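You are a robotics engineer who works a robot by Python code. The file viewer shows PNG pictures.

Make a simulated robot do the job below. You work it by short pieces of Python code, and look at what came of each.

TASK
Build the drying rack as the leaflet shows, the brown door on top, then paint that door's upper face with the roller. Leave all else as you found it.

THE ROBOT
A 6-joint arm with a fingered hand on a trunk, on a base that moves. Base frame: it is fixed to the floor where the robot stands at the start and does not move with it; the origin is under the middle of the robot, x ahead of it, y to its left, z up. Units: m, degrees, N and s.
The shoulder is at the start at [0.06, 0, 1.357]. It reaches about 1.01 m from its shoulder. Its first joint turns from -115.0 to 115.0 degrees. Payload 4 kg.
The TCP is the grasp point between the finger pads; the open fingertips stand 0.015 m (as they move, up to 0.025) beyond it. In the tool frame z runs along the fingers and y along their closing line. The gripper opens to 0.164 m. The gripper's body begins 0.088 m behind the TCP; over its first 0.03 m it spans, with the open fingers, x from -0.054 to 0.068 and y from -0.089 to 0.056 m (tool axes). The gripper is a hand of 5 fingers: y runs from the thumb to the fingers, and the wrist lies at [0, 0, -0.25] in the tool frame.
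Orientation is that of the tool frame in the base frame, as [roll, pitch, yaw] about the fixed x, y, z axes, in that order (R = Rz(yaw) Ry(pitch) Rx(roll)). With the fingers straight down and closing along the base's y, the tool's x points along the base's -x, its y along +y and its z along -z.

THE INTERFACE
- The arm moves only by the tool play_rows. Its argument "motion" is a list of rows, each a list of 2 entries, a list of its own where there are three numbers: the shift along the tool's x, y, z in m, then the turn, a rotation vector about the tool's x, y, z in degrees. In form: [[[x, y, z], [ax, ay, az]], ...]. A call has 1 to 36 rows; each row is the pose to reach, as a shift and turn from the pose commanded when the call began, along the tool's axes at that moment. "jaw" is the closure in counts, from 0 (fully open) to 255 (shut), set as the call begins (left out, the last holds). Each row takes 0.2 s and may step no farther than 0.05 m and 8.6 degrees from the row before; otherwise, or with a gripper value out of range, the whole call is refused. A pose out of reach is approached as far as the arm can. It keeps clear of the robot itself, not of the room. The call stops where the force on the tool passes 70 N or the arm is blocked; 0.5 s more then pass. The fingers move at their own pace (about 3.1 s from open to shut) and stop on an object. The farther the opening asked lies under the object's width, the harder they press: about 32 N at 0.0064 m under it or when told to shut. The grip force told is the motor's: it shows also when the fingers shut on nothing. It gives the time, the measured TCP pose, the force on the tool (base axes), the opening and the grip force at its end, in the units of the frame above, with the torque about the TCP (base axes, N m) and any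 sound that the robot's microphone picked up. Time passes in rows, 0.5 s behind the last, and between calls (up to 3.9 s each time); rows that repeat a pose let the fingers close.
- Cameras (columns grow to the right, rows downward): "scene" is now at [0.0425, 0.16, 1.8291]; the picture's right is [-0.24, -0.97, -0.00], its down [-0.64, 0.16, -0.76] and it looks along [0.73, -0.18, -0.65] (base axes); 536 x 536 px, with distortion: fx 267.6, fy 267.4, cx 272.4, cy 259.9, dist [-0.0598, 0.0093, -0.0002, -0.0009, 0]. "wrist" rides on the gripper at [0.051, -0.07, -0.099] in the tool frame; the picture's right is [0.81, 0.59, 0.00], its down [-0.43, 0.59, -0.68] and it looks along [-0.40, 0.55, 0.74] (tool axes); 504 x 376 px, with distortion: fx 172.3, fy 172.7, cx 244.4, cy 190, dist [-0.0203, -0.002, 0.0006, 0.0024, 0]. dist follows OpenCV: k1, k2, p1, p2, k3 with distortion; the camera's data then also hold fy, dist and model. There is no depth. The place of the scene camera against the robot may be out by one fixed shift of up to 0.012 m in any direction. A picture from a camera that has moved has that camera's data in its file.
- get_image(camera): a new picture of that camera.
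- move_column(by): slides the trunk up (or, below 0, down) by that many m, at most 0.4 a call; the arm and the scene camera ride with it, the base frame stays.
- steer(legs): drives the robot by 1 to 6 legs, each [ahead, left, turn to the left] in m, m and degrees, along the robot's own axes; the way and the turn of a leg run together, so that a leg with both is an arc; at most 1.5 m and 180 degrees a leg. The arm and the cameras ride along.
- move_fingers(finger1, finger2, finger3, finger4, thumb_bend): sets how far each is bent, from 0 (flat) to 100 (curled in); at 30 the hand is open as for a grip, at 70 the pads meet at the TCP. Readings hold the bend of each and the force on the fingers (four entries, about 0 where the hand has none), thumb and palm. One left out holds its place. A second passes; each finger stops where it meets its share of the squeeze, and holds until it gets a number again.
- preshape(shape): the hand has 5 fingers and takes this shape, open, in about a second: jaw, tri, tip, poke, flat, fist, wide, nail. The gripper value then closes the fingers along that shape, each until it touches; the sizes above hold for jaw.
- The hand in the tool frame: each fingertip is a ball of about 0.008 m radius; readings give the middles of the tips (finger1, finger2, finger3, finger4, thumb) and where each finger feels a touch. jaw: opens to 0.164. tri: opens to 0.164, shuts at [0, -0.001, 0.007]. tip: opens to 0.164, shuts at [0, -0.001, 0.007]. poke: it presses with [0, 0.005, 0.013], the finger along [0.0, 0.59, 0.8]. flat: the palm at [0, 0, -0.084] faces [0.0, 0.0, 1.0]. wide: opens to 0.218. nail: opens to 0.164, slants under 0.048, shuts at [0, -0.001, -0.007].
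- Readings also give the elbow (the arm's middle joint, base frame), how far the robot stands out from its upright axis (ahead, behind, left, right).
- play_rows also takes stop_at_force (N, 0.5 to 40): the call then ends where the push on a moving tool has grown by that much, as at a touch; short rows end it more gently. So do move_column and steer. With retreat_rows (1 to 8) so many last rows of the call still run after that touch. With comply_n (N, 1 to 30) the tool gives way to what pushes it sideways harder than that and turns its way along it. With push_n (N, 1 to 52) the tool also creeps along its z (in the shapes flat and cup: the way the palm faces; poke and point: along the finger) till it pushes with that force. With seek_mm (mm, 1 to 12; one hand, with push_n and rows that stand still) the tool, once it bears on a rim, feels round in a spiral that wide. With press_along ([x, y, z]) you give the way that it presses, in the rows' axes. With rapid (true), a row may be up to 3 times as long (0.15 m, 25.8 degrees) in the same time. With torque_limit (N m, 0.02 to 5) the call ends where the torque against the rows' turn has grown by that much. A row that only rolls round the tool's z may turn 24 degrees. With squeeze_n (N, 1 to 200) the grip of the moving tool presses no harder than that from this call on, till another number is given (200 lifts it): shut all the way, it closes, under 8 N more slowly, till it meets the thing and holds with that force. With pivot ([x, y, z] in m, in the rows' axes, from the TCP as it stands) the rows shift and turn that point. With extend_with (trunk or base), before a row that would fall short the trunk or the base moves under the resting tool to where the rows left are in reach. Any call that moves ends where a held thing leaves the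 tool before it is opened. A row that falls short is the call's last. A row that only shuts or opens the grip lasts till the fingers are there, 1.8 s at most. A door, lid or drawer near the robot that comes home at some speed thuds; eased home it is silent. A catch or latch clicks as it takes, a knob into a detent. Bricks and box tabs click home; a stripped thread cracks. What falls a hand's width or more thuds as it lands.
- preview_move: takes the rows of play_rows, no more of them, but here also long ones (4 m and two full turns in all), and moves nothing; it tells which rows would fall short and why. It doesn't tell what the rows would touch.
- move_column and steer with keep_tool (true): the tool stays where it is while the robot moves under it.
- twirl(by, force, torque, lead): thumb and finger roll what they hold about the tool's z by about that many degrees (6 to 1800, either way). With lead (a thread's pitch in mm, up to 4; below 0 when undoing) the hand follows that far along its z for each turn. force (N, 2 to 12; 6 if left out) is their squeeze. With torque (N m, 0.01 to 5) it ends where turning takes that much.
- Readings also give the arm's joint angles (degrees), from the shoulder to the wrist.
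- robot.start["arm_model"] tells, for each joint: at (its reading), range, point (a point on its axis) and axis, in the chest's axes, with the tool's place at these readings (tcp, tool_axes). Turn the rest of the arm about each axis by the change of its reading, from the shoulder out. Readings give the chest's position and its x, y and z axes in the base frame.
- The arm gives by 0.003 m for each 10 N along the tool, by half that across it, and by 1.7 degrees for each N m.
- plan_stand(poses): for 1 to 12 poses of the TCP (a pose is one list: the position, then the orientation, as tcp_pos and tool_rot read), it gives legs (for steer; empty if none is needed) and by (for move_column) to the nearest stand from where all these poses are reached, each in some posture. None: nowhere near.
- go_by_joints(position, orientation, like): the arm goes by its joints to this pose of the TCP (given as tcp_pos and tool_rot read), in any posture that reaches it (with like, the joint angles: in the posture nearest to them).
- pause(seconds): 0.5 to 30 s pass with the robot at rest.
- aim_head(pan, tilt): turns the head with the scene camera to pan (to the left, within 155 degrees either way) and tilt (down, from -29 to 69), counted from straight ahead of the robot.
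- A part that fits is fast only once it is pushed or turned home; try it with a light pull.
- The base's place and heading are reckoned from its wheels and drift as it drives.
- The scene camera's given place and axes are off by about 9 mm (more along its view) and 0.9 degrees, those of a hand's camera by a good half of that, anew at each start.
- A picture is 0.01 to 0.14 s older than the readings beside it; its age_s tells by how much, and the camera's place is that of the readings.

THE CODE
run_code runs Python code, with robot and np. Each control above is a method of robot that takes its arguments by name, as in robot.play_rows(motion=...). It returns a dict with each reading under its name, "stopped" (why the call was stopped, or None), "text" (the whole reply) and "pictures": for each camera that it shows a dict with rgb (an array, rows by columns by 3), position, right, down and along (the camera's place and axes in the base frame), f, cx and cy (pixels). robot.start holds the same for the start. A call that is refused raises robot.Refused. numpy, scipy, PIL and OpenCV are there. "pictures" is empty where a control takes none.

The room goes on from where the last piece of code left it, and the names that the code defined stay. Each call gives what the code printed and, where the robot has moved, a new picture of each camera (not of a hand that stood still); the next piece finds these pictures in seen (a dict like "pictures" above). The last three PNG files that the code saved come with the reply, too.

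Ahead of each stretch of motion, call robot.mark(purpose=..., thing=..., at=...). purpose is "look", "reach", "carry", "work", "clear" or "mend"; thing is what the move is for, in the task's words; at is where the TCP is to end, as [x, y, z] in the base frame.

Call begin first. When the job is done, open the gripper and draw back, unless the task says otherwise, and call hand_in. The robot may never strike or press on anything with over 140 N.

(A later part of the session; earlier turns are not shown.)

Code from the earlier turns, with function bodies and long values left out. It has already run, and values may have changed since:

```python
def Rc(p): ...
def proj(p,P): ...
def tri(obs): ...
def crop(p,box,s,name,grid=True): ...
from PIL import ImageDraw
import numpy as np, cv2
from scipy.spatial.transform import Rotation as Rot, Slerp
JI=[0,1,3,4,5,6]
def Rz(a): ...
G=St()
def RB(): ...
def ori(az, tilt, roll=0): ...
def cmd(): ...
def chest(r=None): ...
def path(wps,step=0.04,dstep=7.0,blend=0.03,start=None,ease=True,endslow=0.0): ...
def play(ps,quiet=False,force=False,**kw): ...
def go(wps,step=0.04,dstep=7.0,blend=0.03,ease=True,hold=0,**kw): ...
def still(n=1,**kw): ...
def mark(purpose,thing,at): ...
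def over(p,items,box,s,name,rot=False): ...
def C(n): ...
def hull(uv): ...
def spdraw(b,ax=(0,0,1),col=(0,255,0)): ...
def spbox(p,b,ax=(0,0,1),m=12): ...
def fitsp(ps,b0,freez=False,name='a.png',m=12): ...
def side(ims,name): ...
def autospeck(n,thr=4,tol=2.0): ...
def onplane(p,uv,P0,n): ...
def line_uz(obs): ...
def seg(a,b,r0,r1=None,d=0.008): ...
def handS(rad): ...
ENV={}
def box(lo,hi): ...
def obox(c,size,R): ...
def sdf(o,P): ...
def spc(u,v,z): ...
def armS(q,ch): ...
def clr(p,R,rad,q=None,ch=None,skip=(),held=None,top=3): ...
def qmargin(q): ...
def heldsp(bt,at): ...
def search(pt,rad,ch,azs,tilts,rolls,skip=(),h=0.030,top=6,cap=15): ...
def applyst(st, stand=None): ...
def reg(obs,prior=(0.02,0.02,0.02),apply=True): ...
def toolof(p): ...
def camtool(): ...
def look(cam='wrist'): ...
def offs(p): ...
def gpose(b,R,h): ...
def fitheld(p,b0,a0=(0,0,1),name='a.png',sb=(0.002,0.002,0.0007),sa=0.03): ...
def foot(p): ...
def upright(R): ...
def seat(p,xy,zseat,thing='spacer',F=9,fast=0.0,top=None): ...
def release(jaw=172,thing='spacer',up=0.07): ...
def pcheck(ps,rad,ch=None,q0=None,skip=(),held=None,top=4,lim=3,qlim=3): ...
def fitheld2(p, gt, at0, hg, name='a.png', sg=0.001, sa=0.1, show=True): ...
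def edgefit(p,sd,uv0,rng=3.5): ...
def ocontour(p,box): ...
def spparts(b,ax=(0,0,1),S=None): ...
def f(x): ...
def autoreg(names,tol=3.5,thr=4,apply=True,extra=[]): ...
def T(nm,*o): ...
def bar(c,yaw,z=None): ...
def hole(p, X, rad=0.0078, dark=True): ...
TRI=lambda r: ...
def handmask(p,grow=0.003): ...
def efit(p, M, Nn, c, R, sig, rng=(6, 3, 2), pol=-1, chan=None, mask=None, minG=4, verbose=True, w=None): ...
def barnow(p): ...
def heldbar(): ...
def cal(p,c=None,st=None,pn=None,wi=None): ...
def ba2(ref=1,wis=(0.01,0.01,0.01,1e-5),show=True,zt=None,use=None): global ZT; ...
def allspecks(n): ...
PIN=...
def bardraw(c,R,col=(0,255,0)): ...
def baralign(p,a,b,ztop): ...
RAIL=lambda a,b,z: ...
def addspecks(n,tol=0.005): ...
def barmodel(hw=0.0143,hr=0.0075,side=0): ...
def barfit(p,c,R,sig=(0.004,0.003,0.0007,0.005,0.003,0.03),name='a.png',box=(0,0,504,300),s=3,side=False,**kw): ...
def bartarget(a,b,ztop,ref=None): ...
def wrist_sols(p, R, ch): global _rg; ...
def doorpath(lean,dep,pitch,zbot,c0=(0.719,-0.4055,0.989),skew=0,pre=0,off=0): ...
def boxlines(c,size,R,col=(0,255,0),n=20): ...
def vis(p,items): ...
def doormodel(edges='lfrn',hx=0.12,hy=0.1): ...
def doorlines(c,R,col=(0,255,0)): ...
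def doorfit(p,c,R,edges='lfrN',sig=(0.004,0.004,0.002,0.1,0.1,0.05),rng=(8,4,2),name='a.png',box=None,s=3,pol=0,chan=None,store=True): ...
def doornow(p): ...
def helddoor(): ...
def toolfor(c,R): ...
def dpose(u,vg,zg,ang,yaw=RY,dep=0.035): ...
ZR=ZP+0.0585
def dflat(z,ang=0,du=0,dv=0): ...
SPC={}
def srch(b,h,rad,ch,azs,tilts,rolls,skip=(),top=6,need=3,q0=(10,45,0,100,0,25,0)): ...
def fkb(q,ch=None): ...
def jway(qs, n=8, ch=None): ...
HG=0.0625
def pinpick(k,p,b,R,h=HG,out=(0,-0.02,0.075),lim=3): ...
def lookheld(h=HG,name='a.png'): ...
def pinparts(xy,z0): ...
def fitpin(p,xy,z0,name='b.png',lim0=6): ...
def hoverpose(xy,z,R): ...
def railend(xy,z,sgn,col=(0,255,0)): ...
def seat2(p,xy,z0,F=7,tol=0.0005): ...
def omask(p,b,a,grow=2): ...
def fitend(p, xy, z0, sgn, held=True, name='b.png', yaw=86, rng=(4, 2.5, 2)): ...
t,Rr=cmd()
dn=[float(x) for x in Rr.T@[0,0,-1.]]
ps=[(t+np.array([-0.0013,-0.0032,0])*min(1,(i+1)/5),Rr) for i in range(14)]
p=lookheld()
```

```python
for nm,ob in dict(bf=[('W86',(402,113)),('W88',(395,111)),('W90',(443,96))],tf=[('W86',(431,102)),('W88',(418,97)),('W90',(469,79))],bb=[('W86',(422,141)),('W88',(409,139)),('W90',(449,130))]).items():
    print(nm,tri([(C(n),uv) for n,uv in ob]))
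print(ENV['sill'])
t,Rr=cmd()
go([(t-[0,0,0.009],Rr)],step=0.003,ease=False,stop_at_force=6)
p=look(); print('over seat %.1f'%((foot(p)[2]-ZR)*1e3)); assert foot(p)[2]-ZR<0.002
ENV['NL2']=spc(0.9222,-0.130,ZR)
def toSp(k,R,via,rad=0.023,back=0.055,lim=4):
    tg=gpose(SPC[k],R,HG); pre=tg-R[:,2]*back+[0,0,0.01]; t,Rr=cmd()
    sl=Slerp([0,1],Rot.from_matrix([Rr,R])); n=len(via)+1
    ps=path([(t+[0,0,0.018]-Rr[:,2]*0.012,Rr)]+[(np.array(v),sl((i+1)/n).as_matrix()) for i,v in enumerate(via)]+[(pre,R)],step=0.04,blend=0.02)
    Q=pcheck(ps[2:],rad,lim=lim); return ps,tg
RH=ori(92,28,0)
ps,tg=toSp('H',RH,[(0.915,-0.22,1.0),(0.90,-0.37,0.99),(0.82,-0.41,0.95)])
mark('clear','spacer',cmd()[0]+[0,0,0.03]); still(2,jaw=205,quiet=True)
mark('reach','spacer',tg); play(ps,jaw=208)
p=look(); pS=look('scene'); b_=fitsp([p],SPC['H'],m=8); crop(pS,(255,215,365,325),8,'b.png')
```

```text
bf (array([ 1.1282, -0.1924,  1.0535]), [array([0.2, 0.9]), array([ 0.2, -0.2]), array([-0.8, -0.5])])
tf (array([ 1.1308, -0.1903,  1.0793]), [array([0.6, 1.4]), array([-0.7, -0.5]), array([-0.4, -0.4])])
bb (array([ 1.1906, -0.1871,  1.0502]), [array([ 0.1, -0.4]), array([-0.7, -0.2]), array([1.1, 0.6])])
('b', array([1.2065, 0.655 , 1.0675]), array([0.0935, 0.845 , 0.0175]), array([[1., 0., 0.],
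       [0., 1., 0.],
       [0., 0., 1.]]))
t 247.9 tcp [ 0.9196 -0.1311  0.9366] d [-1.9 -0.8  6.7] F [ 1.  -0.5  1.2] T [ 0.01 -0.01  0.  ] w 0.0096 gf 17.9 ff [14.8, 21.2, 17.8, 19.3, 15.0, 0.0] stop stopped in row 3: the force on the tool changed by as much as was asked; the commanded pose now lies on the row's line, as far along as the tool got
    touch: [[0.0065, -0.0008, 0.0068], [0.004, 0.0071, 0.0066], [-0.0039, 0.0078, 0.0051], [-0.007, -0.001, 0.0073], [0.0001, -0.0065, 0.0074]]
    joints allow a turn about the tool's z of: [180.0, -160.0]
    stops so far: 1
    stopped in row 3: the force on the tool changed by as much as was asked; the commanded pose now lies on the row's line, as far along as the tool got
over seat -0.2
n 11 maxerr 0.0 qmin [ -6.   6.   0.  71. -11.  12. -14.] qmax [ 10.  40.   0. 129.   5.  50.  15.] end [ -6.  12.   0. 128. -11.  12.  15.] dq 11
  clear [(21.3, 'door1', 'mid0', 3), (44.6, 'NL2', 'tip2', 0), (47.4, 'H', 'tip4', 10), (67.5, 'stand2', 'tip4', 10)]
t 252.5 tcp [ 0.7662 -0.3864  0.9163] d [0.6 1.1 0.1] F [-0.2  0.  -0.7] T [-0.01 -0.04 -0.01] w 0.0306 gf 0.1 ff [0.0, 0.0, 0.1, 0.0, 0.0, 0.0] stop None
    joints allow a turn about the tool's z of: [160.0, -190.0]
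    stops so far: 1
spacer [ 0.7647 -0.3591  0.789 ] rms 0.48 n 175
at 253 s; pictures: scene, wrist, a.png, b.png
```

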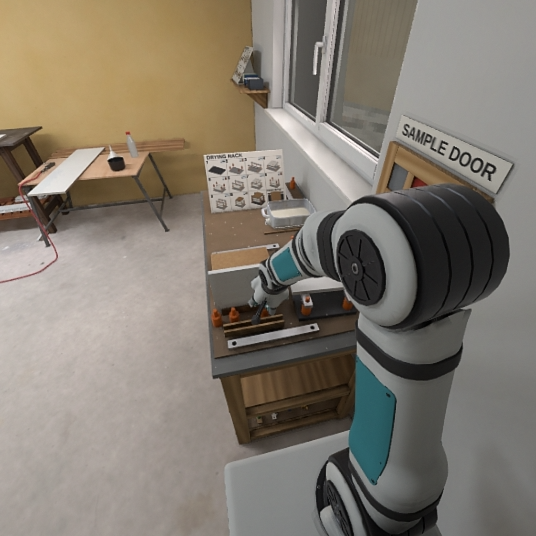

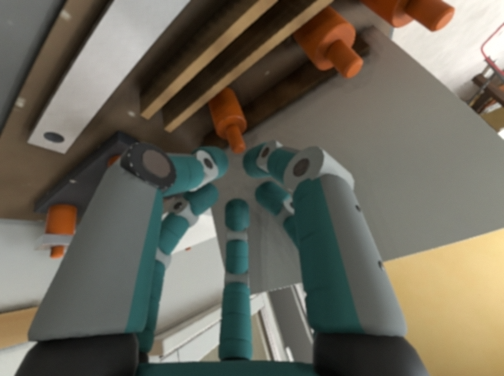

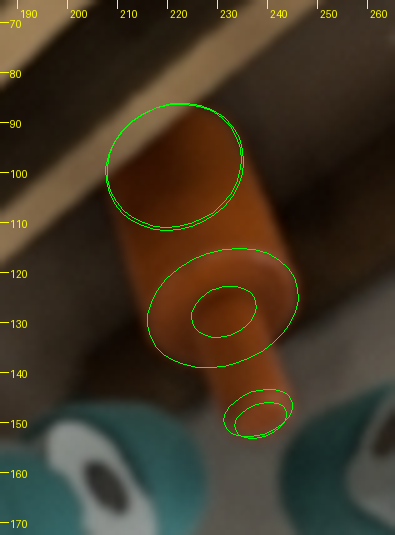

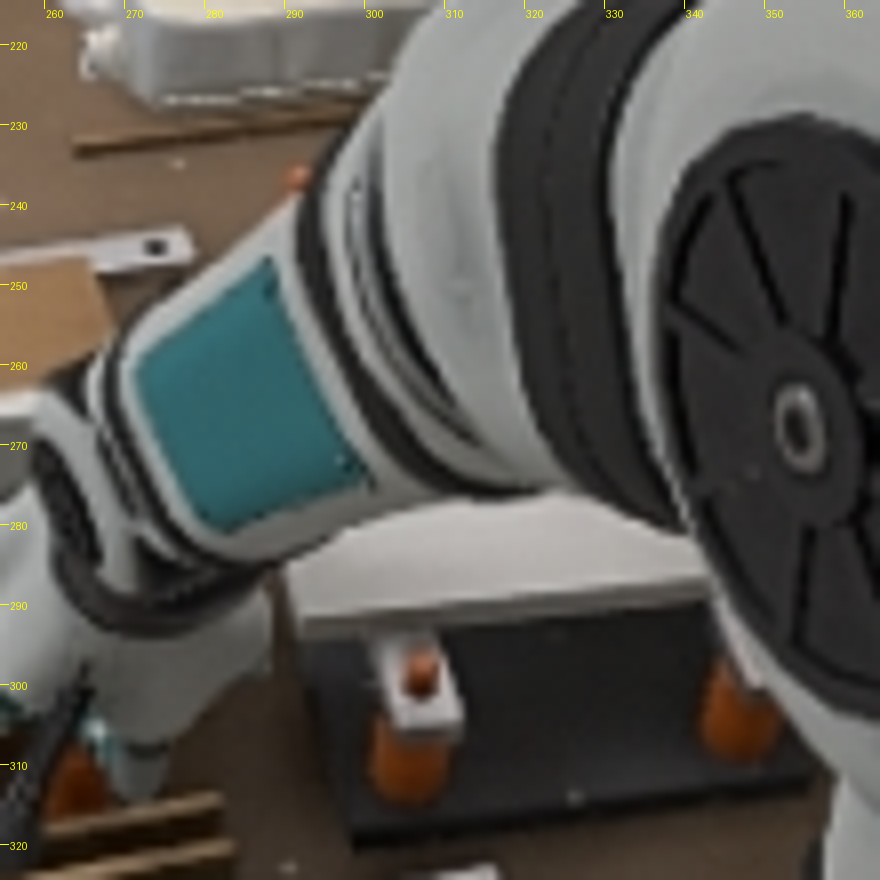

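```python
ENV['sill']=box([1.123,-0.195,1.05],[1.3,1.5,1.083])
tg=pinpick('H',p,b_,RH)
mark('carry','spacer',np.r_[PIN['FL'],ZR+HG])
ps=path([(tg+[0,-0.004,0.06],RH),(tg+[0.03,-0.02,0.115],RH)],step=0.03); pcheck(ps,0.016,held=heldsp(G.bt,G.at),skip=('table',))
play(ps); p=lookheld()
Ru=upright(cmd()[1]); print('tilt',np.degrees(np.arccos(-Ru[2,2])),'az',np.degrees(np.arctan2(Ru[1,2],Ru[0,2])))
for dz in (-20,-30,-40,-50):
    R_=Rz(dz)@Ru; t_=np.r_[PIN['FL'],ZR]-R_@G.bt; q,e=wrist_sols(t_+[0,0,0.04],R_,chest()); print(dz,q[JI].round(0),round(e),clr(t_+[0,0,0.04],R_,0.023,q,top=2),clr(t_,R_,0.023,q,top=2))
```

```text
n 6 maxerr 0.0 qmin [ -6.  13.   0. 124. -21.   6.  14.] qmax [ -6.  23.   0. 127. -10.  12.  25.] end [ -6.  23.   0. 124. -21.   6.  25.] dq 3
  clear [(5.7, 'door1', 'mid2', 5), (9.3, 'stand2', 'tip4', 5), (32.8, 'stand1', 'tip2', 5), (42.0, 'table', 'tip4', 5)]
t 255.6 tcp [ 0.7631 -0.3629  0.8593] d [-0.5 -0.3  0.6] F [ 0.6 -0.5  0.3] T [0.   0.   0.01] w 0.0112 gf 18.0 ff [16.8, 15.5, 15.8, 15.1, 14.4, 0.0] stop None
    mean force: [-0.08, 0.0, 0.42]
    touch: [[0.0067, -0.0018, 0.0066], [0.0034, 0.0055, 0.0051], [-0.0053, 0.0061, 0.0047], [-0.0065, -0.0025, 0.0076], [0.0, -0.0082, 0.0085]]
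    joints allow a turn about the tool's z of: [150.0, -200.0]
    stops so far: 1
tips r [0.0116 0.0116 0.0139 0.0126 0.0134]
n 7 maxerr 0.0 qmin [ -6.   6.   0. 124. -18.   7.   2.] qmax [ -2.  22.   0. 125.  -1.  21.  22.] end [ -2.   6.   0. 125.  -1.  21.   2.] dq 5
  clear [(10.4, 'stand2', 'held', 1), (10.9, 'stand1', 'held', 0), (11.0, 'door1', 'mid2', 0), (53.3, 'doorL1', 'mid3', 0)]
t 257.5 tcp [ 0.7941 -0.3826  0.9729] d [ 0.5  0.1 -0.8] F [0.  0.5 0.5] T [ 0.01 -0.02  0.01] w 0.0111 gf 17.5 ff [17.4, 16.6, 16.5, 15.7, 14.8, 0.0] stop None
    touch: [[0.0056, -0.0018, 0.0068], [0.0044, 0.0059, 0.0056], [-0.004, 0.006, 0.0049], [-0.0067, -0.0024, 0.0058], [-0.0001, -0.0077, 0.0064]]
    joints allow a turn about the tool's z of: [170.0, -170.0]
    stops so far: 1
held foot [ 0.7956 -0.3722  0.9043] axis [-0.004 -0.145  0.989] n 137 rms 0.33 in tool [-0.0007 -0.0214  0.0662] grip shift [ 0.  -0.5 -0.5]
tilt 19.39705599276561 az 93.84097679624941
-20 [19. 57. 43.  1. 61. -1.] 0 [(5.6, 'sill', 'prox2'), (41.1, 'board', 'prox3')] [(12.9, 'sill', 'palm'), (32.2, 'doorL1', 'tip4')]
-30 [18. 57. 42. -3. 61. 12.] 0 [(5.1, 'sill', 'prox2'), (48.5, 'board', 'prox3')] [(15.3, 'sill', 'palm'), (32.4, 'doorL1', 'tip4')]
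-40 [17. 59. 40. -7. 63. 24.] 0 [(5.6, 'sill', 'prox2'), (57.6, 'wall', 'prox2')] [(18.4, 'sill', 'palm'), (32.8, 'doorL1', 'tip4')]
-50 [ 16.  61.  36. -11.  66.  36.] 0 [(6.5, 'sill', 'prox2'), (58.3, 'wall', 'prox2')] [(21.6, 'sill', 'palm'), (33.5, 'FL1', 'tip4')]
at 257 s; pictures: scene, wrist, a.png
```

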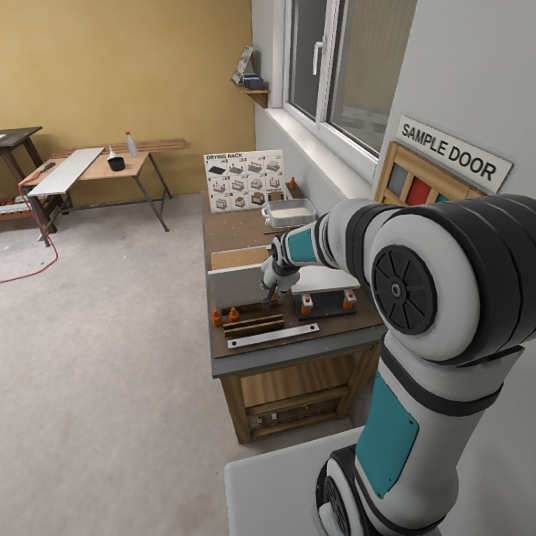

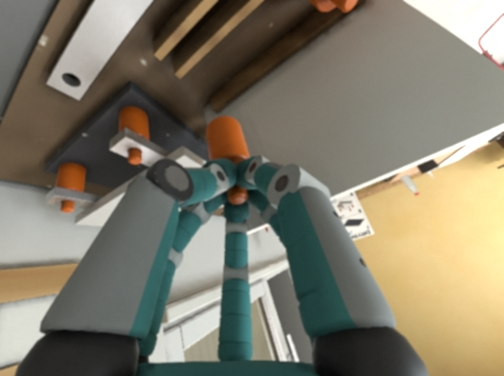

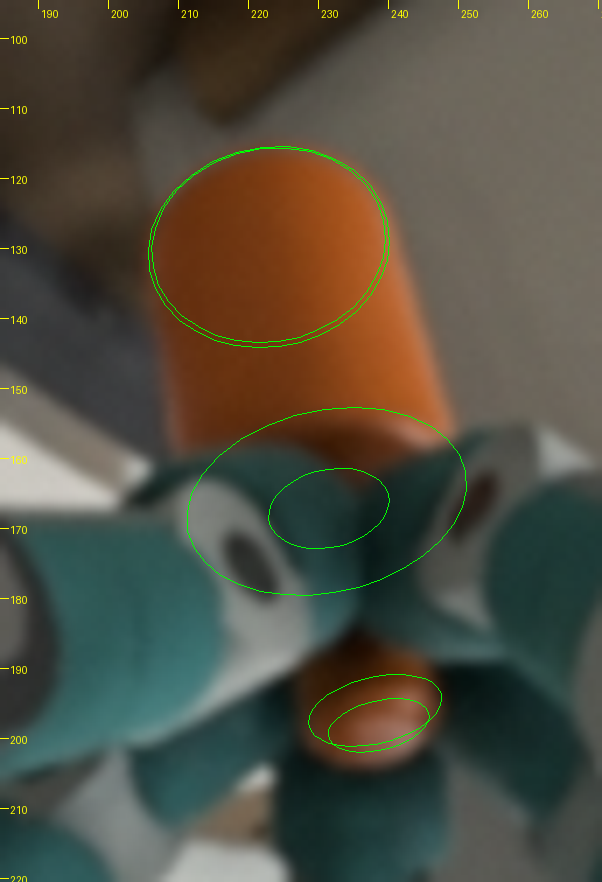

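```python
R_=Rz(-45)@Ru; th,_=hoverpose(PIN['FL']+[-0.006,-0.018],ZR+0.0145+0.018,R_)
sl=Slerp([0,1],Rot.from_matrix([cmd()[1],R_]))
ps=path([(np.array([0.895,-0.375,0.985]),sl(0.3).as_matrix()),(np.array([1.0,-0.26,0.98]),sl(0.8).as_matrix()),(th,R_)],step=0.04); pcheck(ps,0.016,held=heldsp(G.bt,G.at),lim=8)
play(ps); p=lookheld(); x=fitpin(p,PIN['FL'],ZR,name='c.png'); x2=fitend(p,x,ZR,1)
```

```text
n 12 maxerr 0.0 qmin [ -1.   6.   0.  49. -10.  21.   2.] qmax [ 16.  54.   0. 125.  -1.  59.  31.] end [ 16.  54.   0.  49. -10.  59.  31.] dq 12
  clear [(13.1, 'FL1', 'held', 11), (14.3, 'doorL1', 'held', 10), (17.4, 'sill', 'prox2', 11), (27.5, 'railF1', 'held', 11)]
t 260.4 tcp [ 1.0659 -0.1596  0.9656] d [ 1.5 -1.  -2. ] F [-0.2  0.  -0.8] T [-0.02  0.    0.05] w 0.0109 gf 17.1 ff [17.7, 17.3, 16.8, 15.3, 14.4, 0.1] stop None
    touch: [[0.007, -0.0023, 0.0072], [0.0042, 0.006, 0.0051], [-0.0048, 0.0073, 0.0057], [-0.0076, -0.0029, 0.0056], [-0.0002, -0.0073, 0.007]]
    joints allow a turn about the tool's z of: [140.0, -200.0]
    stops so far: 1
held foot [ 1.0676 -0.1573  0.8962] axis [ 0.005 -0.021  1.   ] n 109 rms 0.29 in tool [-0.0001 -0.0198  0.0663] grip shift [ 0.2 -0.4 -0. ]
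pin [ 1.0719 -0.1384] off [0.4 0.9] n 43 rms 0.51
efit n 39 rms 0.23 shift [-0.2  0.3  0. ] turn [-0.   -0.    0.02]
end [ 1.0716 -0.1385  0.8655] off [-0.3 -0.1  0. ]
at 260 s; pictures: scene, wrist, a.png, c.png, b.png
```

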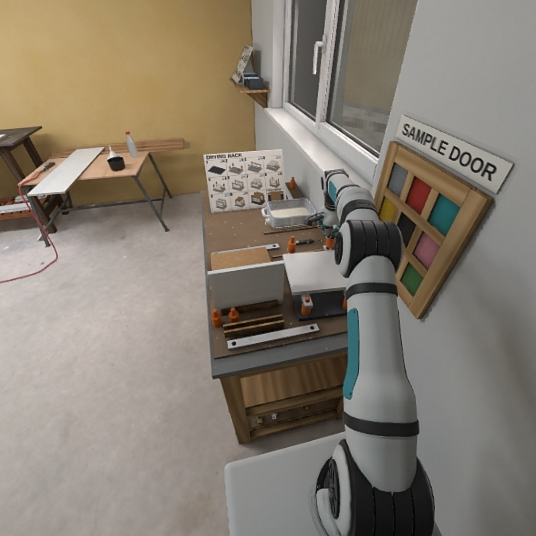

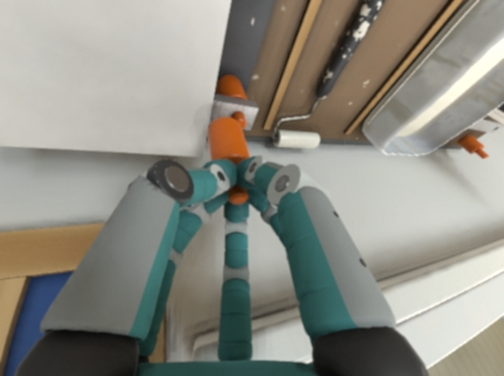

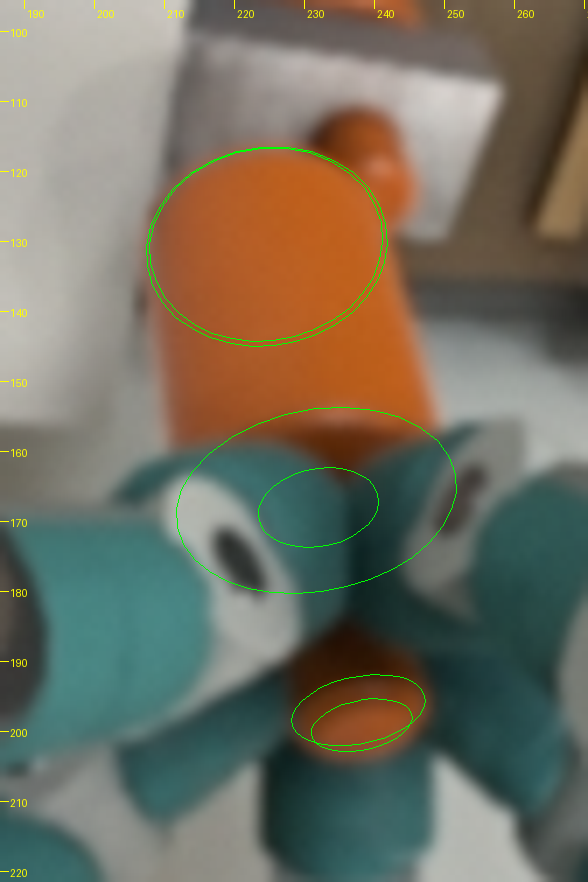

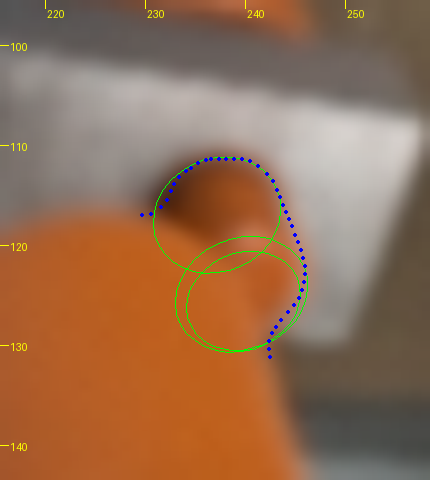

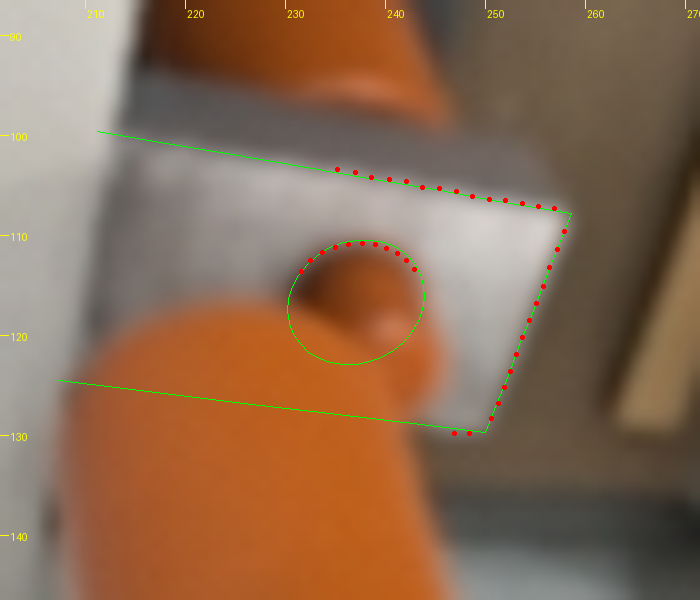

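```python
nRoll1=G.last
open('lib9.py','a').write('''
def seat3(p,xy,z0,F=6):
    Rt=toolof(p)[1]; R_=upright(Rt)@Rt.T@cmd()[1]; t=cmd()[0]
    t1=t+(np.r_[xy[:2],z0+0.0145+0.005]-foot(p))-(upright(Rt)-Rt)@G.bt
    mark('work','spacer',t1-[0,0,0.0195])
    go([(t1,R_)],step=0.009,quiet=True)
    r=go([(t1-[0,0,0.027],R_)],step=0.003,ease=False,stop_at_force=F,quiet=True)
    p=look(); G.ov=foot(p)[2]-z0; print('foot',foot(p).round(4),'over seat %.1f mm'%(G.ov*1e3),'F',(RB().T@np.array(r['force'])).round(1),r['stopped'] is not None); return p
''')
exec(open('lib9.py').read())
p=seat3(p,(x+x2)/2,ZR)
b_,a_=fitheld2(p,G.gt,G.at,HG)
```

```text
foot [ 1.0705 -0.1383  0.8667] over seat 1.2 mm F [-0.7 -0.6  1.3] True
held foot [ 1.0718 -0.1383  0.8664] axis [-0.028 -0.003  1.   ] n 123 rms 0.27 in tool [-0.0011 -0.0191  0.0668] grip shift [-0.1 -0.3 -0.3]
at 265 s; pictures: scene, wrist, a.png
```

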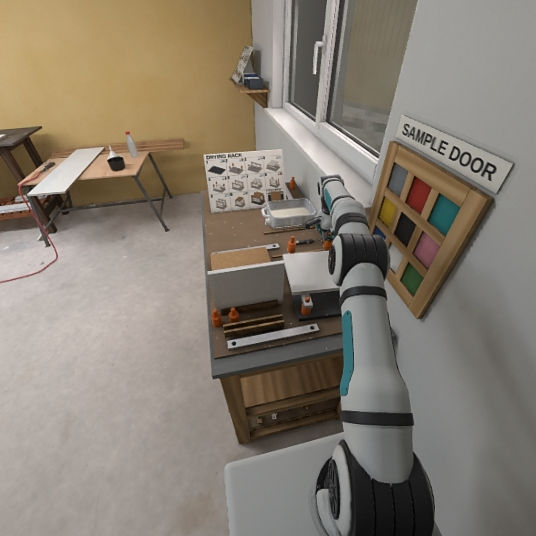

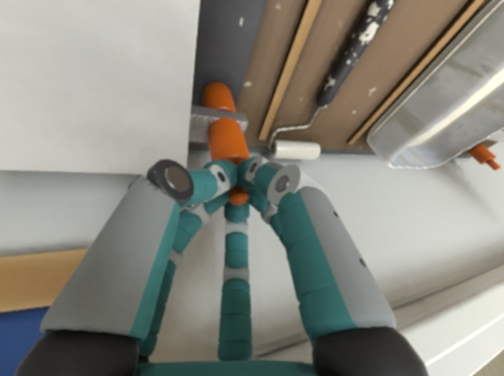

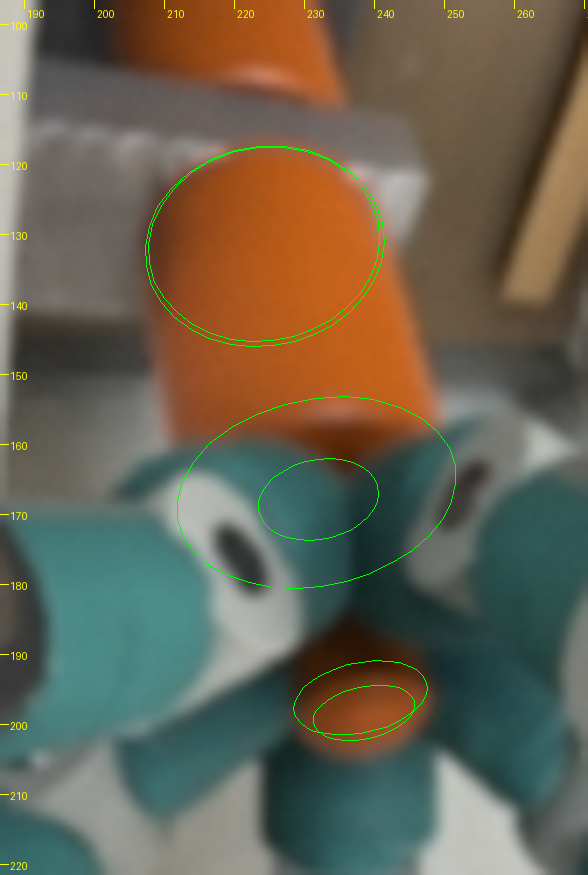

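```python
nRoll2=G.last
ENV['FL2']=spc(1.0718,-0.139,ZR)
RF=ori(90,21,0)
ps,tg=toSp('F',RF,[(1.02,-0.20,0.99),(0.90,-0.385,0.985),(0.72,-0.41,0.95)])
print([clr(*x,0.024,top=1)[0] for x in ps[:4]])
mark('clear','spacer',cmd()[0]+[0,0,0.03]); still(2,jaw=205,quiet=True)
mark('reach','spacer',tg); play(ps,jaw=208)
p=look(); pS=look('scene'); b_=fitsp([p],SPC['F'],m=8); crop(pS,(255,215,365,325),8,'b.png')
```

```text
n 15 maxerr 0.0 qmin [-20.   8.   0.  60. -17.  26.  21.] qmax [ 15.  47.   0. 122.  -7.  56.  39.] end [-20.  17.   0. 118. -17.  26.  35.] dq 12
  clear [(28.7, 'door1', 'mid1', 8), (33.5, 'sill', 'prox2', 0), (40.5, 'FL2', 'tip2', 0), (47.9, 'F', 'tip4', 14)]
[(8.5, 'FL2', 'tip3'), (19.1, 'sill', 'prox2'), (32.8, 'sill', 'prox2'), (53.8, 'sill', 'prox2')]
t 271.0 tcp [ 0.6575 -0.3895  0.9189] d [-0.6  0.9 -0.5] F [0.4 0.7 1.3] T [-0.02  0.    0.02] w 0.03 gf 0.0 ff [0.0, 0.0, 0.0, 0.1, 0.1, 0.1] stop None
    joints allow a turn about the tool's z of: [140.0, -200.0]
    stops so far: 1
spacer [ 0.659  -0.3657  0.789 ] rms 0.57 n 153
at 271 s; pictures: scene, wrist, a.png, b.png
```

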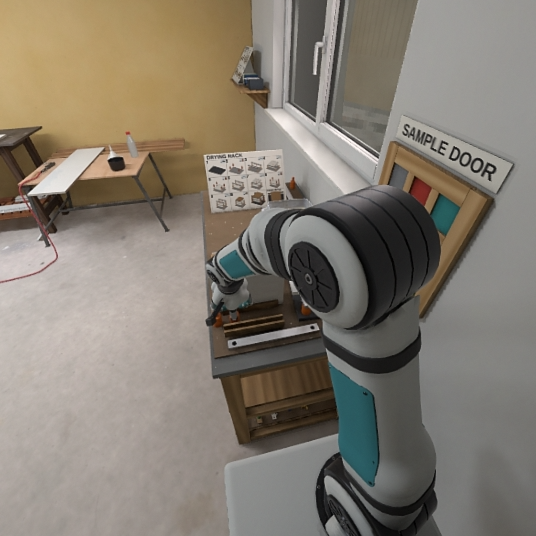

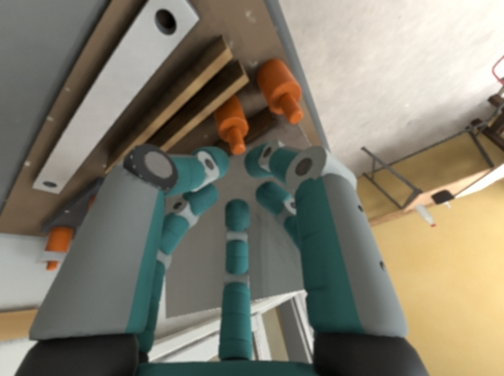

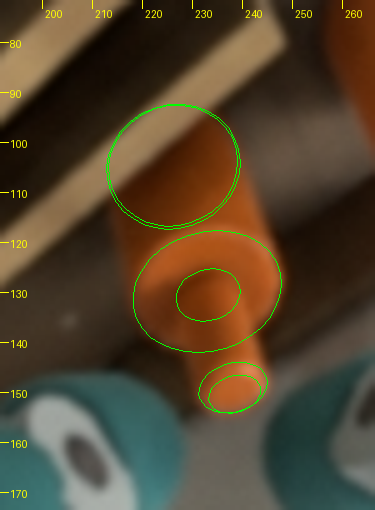

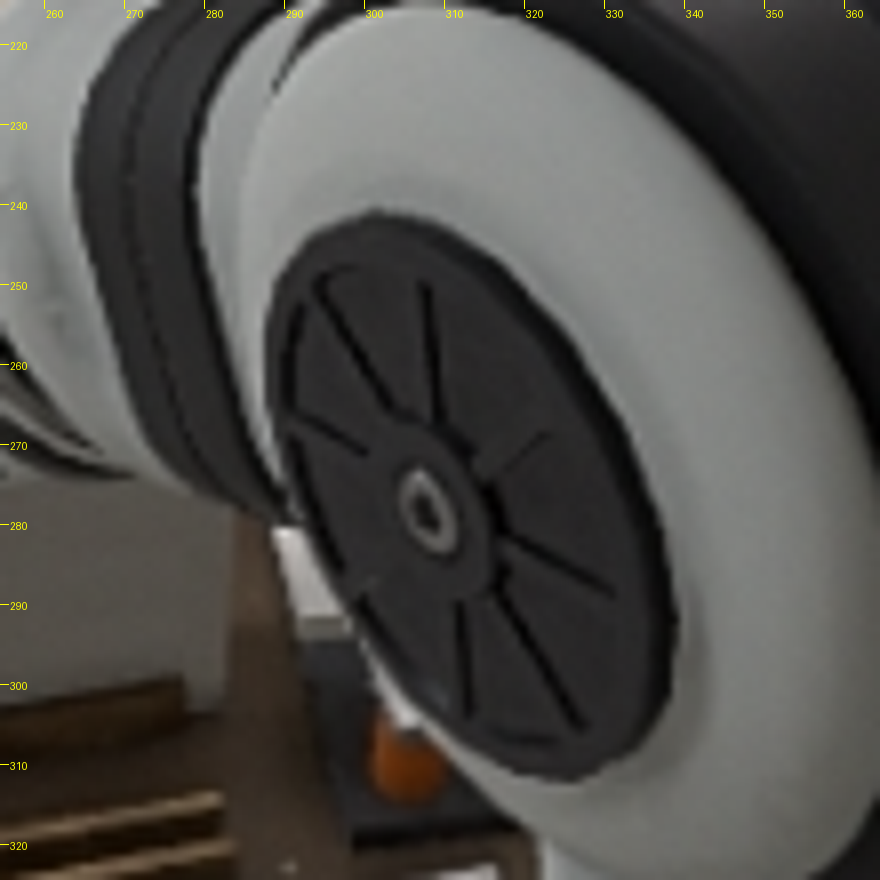

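```python
open('lib9.py','a').write('''
def guess(R,sw):
    # the pin grip lets the spacer swing toward the hand's axis
    a=R@G.at; z=-R[:,2]; v=np.cross(a,z); a=Rot.from_rotvec(v/np.linalg.norm(v)*np.radians(sw)).as_matrix()@a
    G.at=R.T@a; G.bt=G.gt-G.at*HG
def toPin(tg,R,pin,z0,az,via,off,lim=6,up=0.06):
    Ru=upright(R); R_=Rz(az-np.degrees(np.arctan2(Ru[1,2],Ru[0,2])))@Ru; th,_=hoverpose(PIN[pin]+off,z0+0.0145+0.018,R_)
    sl=Slerp([0,1],Rot.from_matrix([R,R_])); n=len(via)
    ps=path([(tg+[0,-0.003,up],R)]+[(np.array(v),sl((i+1)/(n+0.5)).as_matrix()) for i,v in enumerate(via)]+[(th,R_)],step=0.04,blend=0.02)
    pcheck(ps,0.016,held=heldsp(G.bt,G.at),skip=('table',),lim=lim); mark('carry','spacer',np.r_[PIN[pin],z0+HG]); return ps
''')
exec(open('lib9.py').read())
tg=pinpick('F',p,b_,RF); guess(RF,5)
ps=toPin(tg,RF,'FR',ZR,62,[(0.72,-0.39,0.97),(0.90,-0.41,0.985)],[-0.012,-0.012],lim=4)
play(ps); p=lookheld(); x=fitpin(p,PIN['FR'],ZR,name='c.png'); x2=fitend(p,x,ZR,-1)
```

```text
n 6 maxerr 0.0 qmin [-20.  18.   0. 115. -20.  20.  34.] qmax [-19.  27.   0. 117. -16.  26.  38.] end [-19.  27.   0. 115. -20.  20.  38.] dq 2
  clear [(7.8, 'door1', 'prox1', 5), (12.1, 'stand2', 'tip4', 5), (13.0, 'E', 'mid0', 5), (32.1, 'stand1', 'tip1', 5)]
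t 274.1 tcp [ 0.6585 -0.3681  0.8582] d [-0.1  1.   0.1] F [ 0.4 -0.4  0.7] T [-0.01 -0.01  0.02] w 0.0081 gf 12.8 ff [11.5, 12.5, 12.0, 13.4, 14.5, 0.1] stop None
    mean force: [0.03, -0.13, 0.15]
    touch: [[0.0064, -0.0023, 0.0069], [0.0057, 0.0075, 0.0046], [-0.0033, 0.0082, 0.0053], [-0.0059, -0.0007, 0.0072], [0.0002, -0.0055, 0.008]]
    joints allow a turn about the tool's z of: [130.0, -210.0]
    stops so far: 1
tips r [0.0108 0.0144 0.0143 0.012  0.0108]
n 14 maxerr 0.0 qmin [-19.   7.   0. 112. -19.  21.   5.] qmax [ 25.  25.   0. 120.  -2.  37.  37.] end [ 25.  14.   0. 112.  -2.  37.   5.] dq 5
  clear [(7.3, 'stand2', 'held', 0), (12.6, 'door1', 'prox1', 0), (13.8, 'stand1', 'held', 0), (14.5, 'FR1', 'held', 13)]
t 278.2 tcp [ 1.0391 -0.412   0.9668] d [-1.7  0.3 -0.4] F [ 0.2 -0.4  0.2] T [ 0.02  0.03 -0.01] w 0.008 gf 18.3 ff [15.3, 18.5, 16.2, 17.1, 17.8, 0.0] stop None
    touch: [[0.007, -0.0023, 0.0055], [0.0048, 0.0071, 0.0054], [-0.004, 0.0073, 0.0061], [-0.0054, -0.0011, 0.0068], [0.0004, -0.0051, 0.0066]]
    joints allow a turn about the tool's z of: [160.0, -180.0]
    stops so far: 1
held foot [ 1.0425 -0.4067  0.8985] axis [-0.014 -0.041  0.999] n 118 rms 0.20 in tool [ 0.0013 -0.0141  0.0676] grip shift [-0.4  0.6  0.3]
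pin [ 1.0525 -0.3991] off [-1.2 -0.5] n 18 rms 0.69
efit n 18 rms 0.22 shift [ 2.1 -3.7  0. ] turn [-0.    0.   -0.01]
end [ 1.0563 -0.3972  0.8655] off [3.8 1.9 0. ]
at 278 s; pictures: scene, wrist, a.png, c.png, b.png
```

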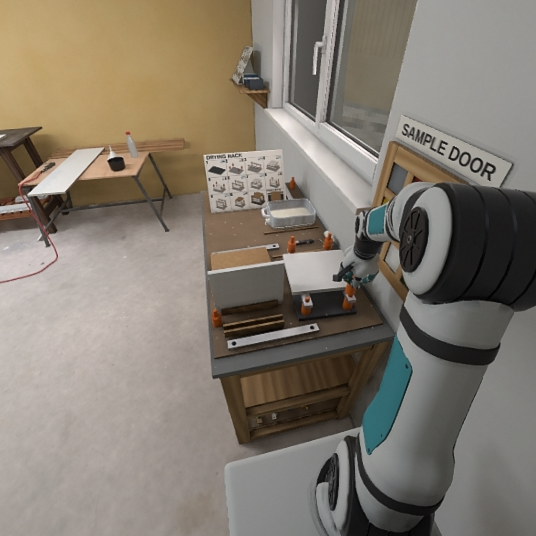

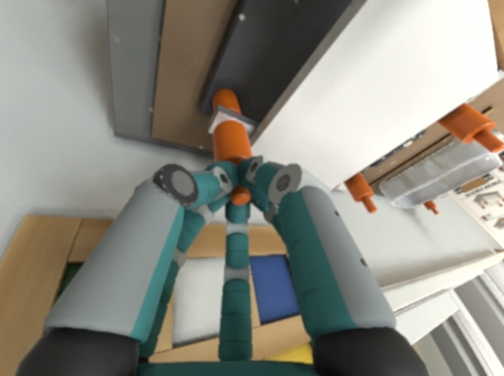

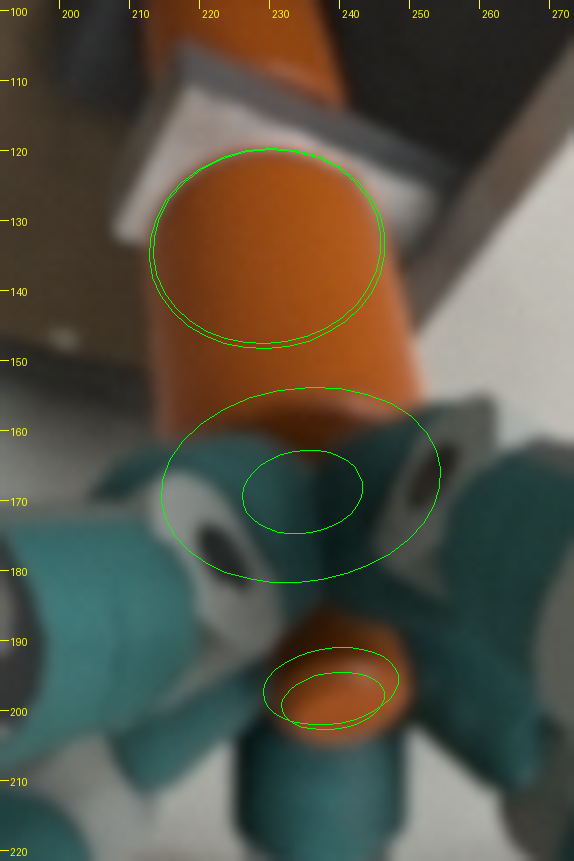

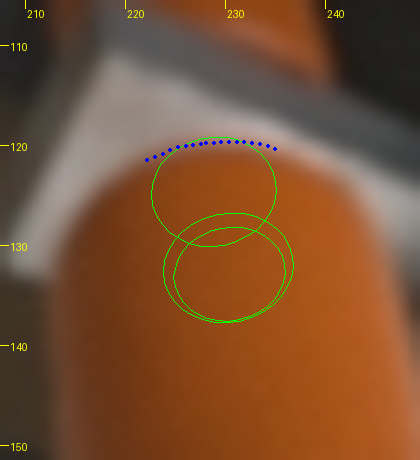

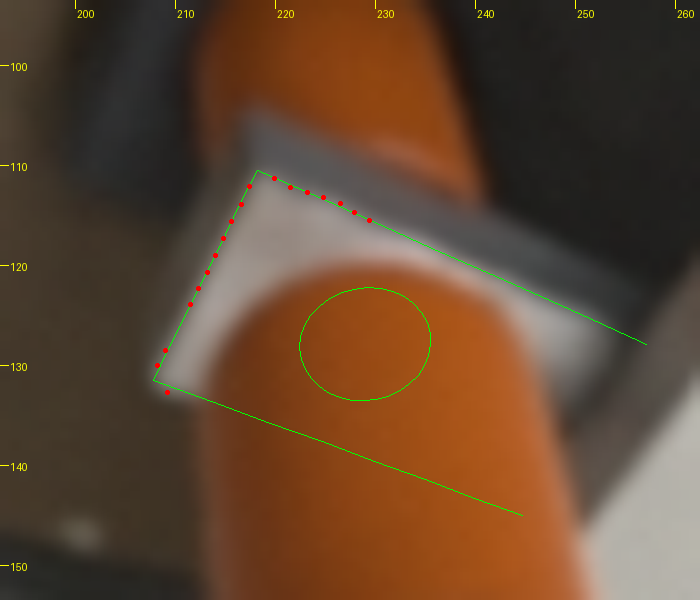

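```python
p=seat3(p,x2,ZR)
b_,a_=fitheld2(p,G.gt,G.at,HG)
```

```text
foot [ 1.0559 -0.3983  0.8679] over seat 2.4 mm F [-0.3  0.6  1.1] True
held foot [ 1.0558 -0.3975  0.8679] axis [-0.006 -0.008  1.   ] n 121 rms 0.36 in tool [ 0.0017 -0.0135  0.0679] grip shift [-0.8  1.1  0.2]
at 282 s; pictures: scene, wrist, a.png
```

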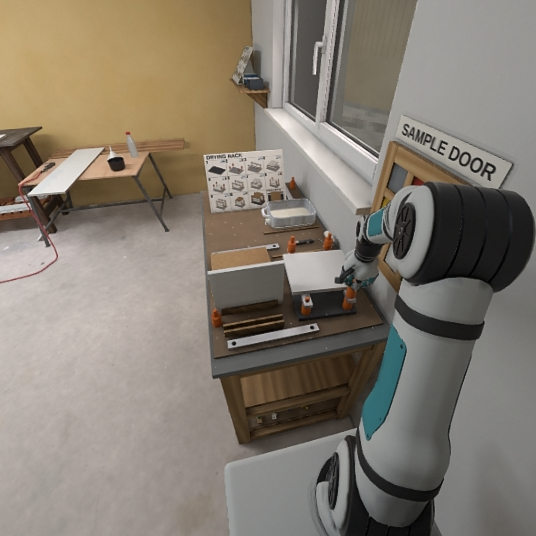

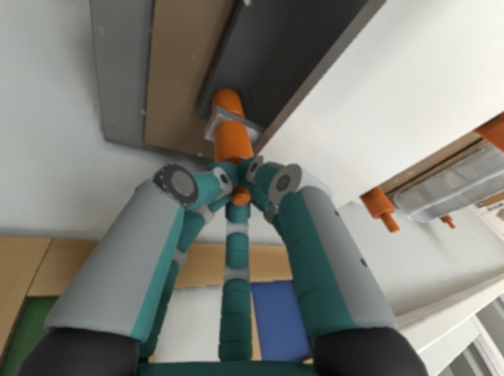

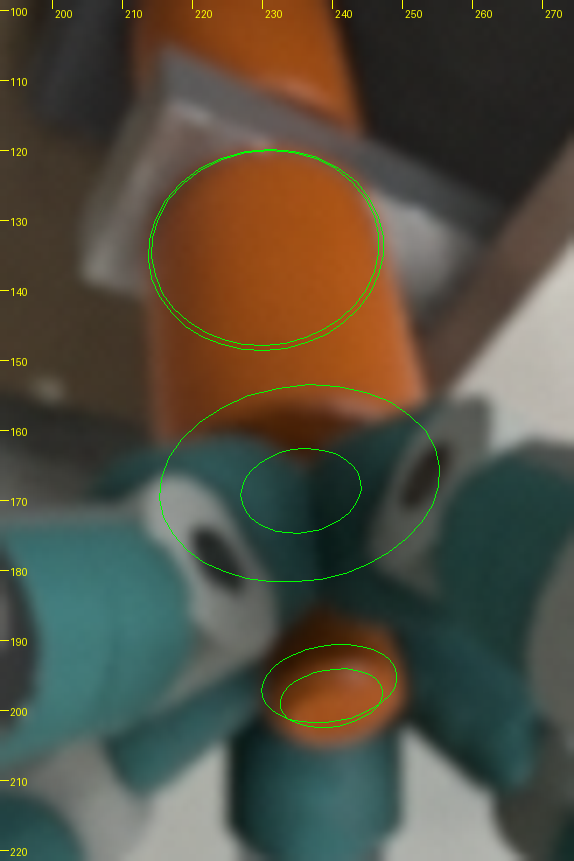

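```python
ENV['FR2']=spc(1.0545,-0.3985,ZR)
RE=ori(80,17,0)
ps,tg=toSp('E',RE,[(0.98,-0.415,0.975),(0.85,-0.415,0.965),(0.68,-0.405,0.945)])
print([clr(*x,0.024,top=1)[0] for x in ps[:4]])
mark('clear','spacer',cmd()[0]+[0,0,0.03]); still(2,jaw=205,quiet=True)
mark('reach','spacer',tg); play(ps,jaw=208)
p=look(); pS=look('scene'); b_=fitsp([p],SPC['E'],m=8)
```

```text
n 13 maxerr 0.0 qmin [-27.   8.   0. 107. -17.  36.   7.] qmax [ 21.  24.   0. 121.  -2.  40.  50.] end [-27.  24.   0. 107. -17.  37.  50.] dq 5
  clear [(18.9, 'door1', 'prox1', 11), (26.8, 'FR2', 'tip2', 0), (48.1, 'E', 'tip4', 12), (74.6, 'NR1', 'tip0', 2)]
[(10.5, 'FR2', 'tip0'), (16.8, 'FR2', 'tip3'), (26.6, 'FR2', 'tip2'), (54.4, 'FR2', 'tip2')]
t 287.5 tcp [ 0.5967 -0.383   0.9196] d [-0.6 -2.7 -1.2] F [0.  0.1 0.3] T [0.01 0.01 0.  ] w 0.0302 gf 0.1 ff [0.0, 0.0, 0.0, 0.1, 0.0, 0.0] stop None
    joints allow a turn about the tool's z of: [120.0, -220.0]
    stops so far: 1
spacer [ 0.6011 -0.3601  0.789 ] rms 0.33 n 173
at 288 s; pictures: scene, wrist, a.png
```

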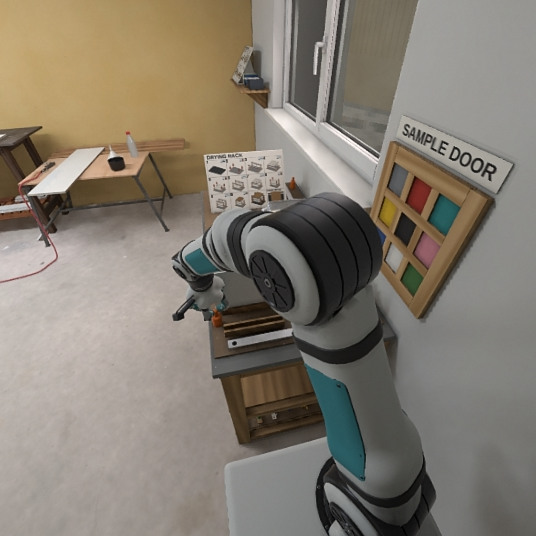

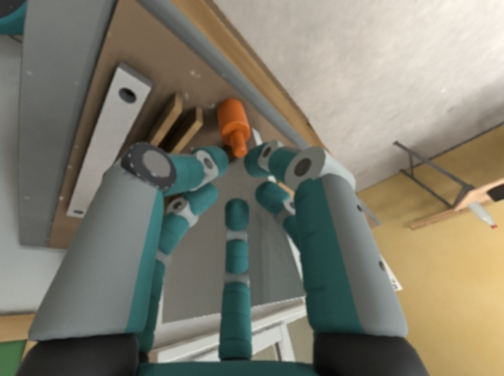

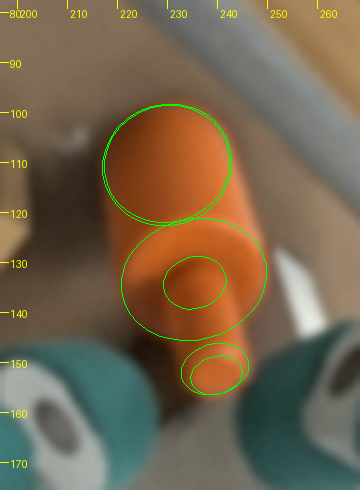

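```python
nB4=G.last
tg=pinpick('E',p,b_,RE,lim=2); guess(RE,6)
ps=toPin(tg,RE,'NR',ZR,75,[(0.66,-0.39,0.965),(0.82,-0.41,0.975)],[0.0,-0.016],lim=4)
play(ps); p=lookheld(); x=fitpin(p,PIN['NR'],ZR,name='c.png'); x2=fitend(p,PIN['NR'],ZR,-1)
```

```text
n 6 maxerr 0.0 qmin [-26.  24.   0. 105. -19.  31.  50.] qmax [-25.  32.   0. 107. -17.  37.  51.] end [-25.  32.   0. 105. -19.  31.  51.] dq 2
  clear [(3.9, 'door1', 'prox2', 5), (22.9, 'stand2', 'tip3', 5), (29.8, 'stand1', 'tip2', 5), (47.0, 'table', 'tip4', 5)]
t 290.7 tcp [ 0.602  -0.3624  0.8598] d [ 0.5 -2.5  1.7] F [-1.  -0.5  0.1] T [-0.02  0.   -0.03] w 0.0083 gf 12.8 ff [12.3, 12.8, 11.9, 10.7, 14.0, 0.0] stop None
    mean force: [-0.22, -0.22, 0.57]
    touch: [[0.0076, -0.0028, 0.0076], [0.005, 0.0051, 0.0055], [-0.003, 0.0051, 0.0057], [-0.006, -0.0016, 0.0075], [-0.0004, -0.0078, 0.0077]]
    joints allow a turn about the tool's z of: [120.0, -220.0]
    stops so far: 1
tips r [0.0126 0.0124 0.011  0.0106 0.0126]
n 12 maxerr 0.0 qmin [-25.   9.   0. 104. -18.  32.   7.] qmax [ 10.  30.   0. 117.  -1.  43.  50.] end [ 10.  12.   0. 115.  -1.  43.   7.] dq 6
  clear [(5.0, 'door1', 'prox1', 2), (10.3, 'stand1', 'held', 0), (13.1, 'NR1', 'held', 11), (20.9, 'stand2', 'held', 0)]
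t 293.6 tcp [ 0.9029 -0.4091  0.9662] d [-0.1 -0.6 -1.2] F [-0.7  0.4 -0.1] T [ 0.    0.   -0.01] w 0.0084 gf 17.9 ff [17.7, 17.3, 16.7, 15.0, 17.9, 0.1] stop None
    touch: [[0.0082, -0.0035, 0.0067], [0.0046, 0.0064, 0.0066], [-0.0027, 0.005, 0.0064], [-0.0059, -0.0015, 0.0072], [0.0011, -0.0076, 0.0068]]
    joints allow a turn about the tool's z of: [160.0, -180.0]
    stops so far: 1
held foot [ 0.9031 -0.4108  0.8975] axis [0.013 0.047 0.999] n 103 rms 0.52 in tool [ 0.0006 -0.0144  0.0674] grip shift [-0.6  0.5  0.4]
pin [ 0.9057 -0.3878] off [2.4 3.4] n 29 rms 0.42
efit n 18 rms 0.04 shift [ 3.4 -0.9  0. ] turn [ 0.    0.   -0.01]
end [ 0.9045 -0.3879  0.8655] off [1.2 3.3 0. ]
at 294 s; pictures: scene, wrist, a.png, c.png, b.png
```

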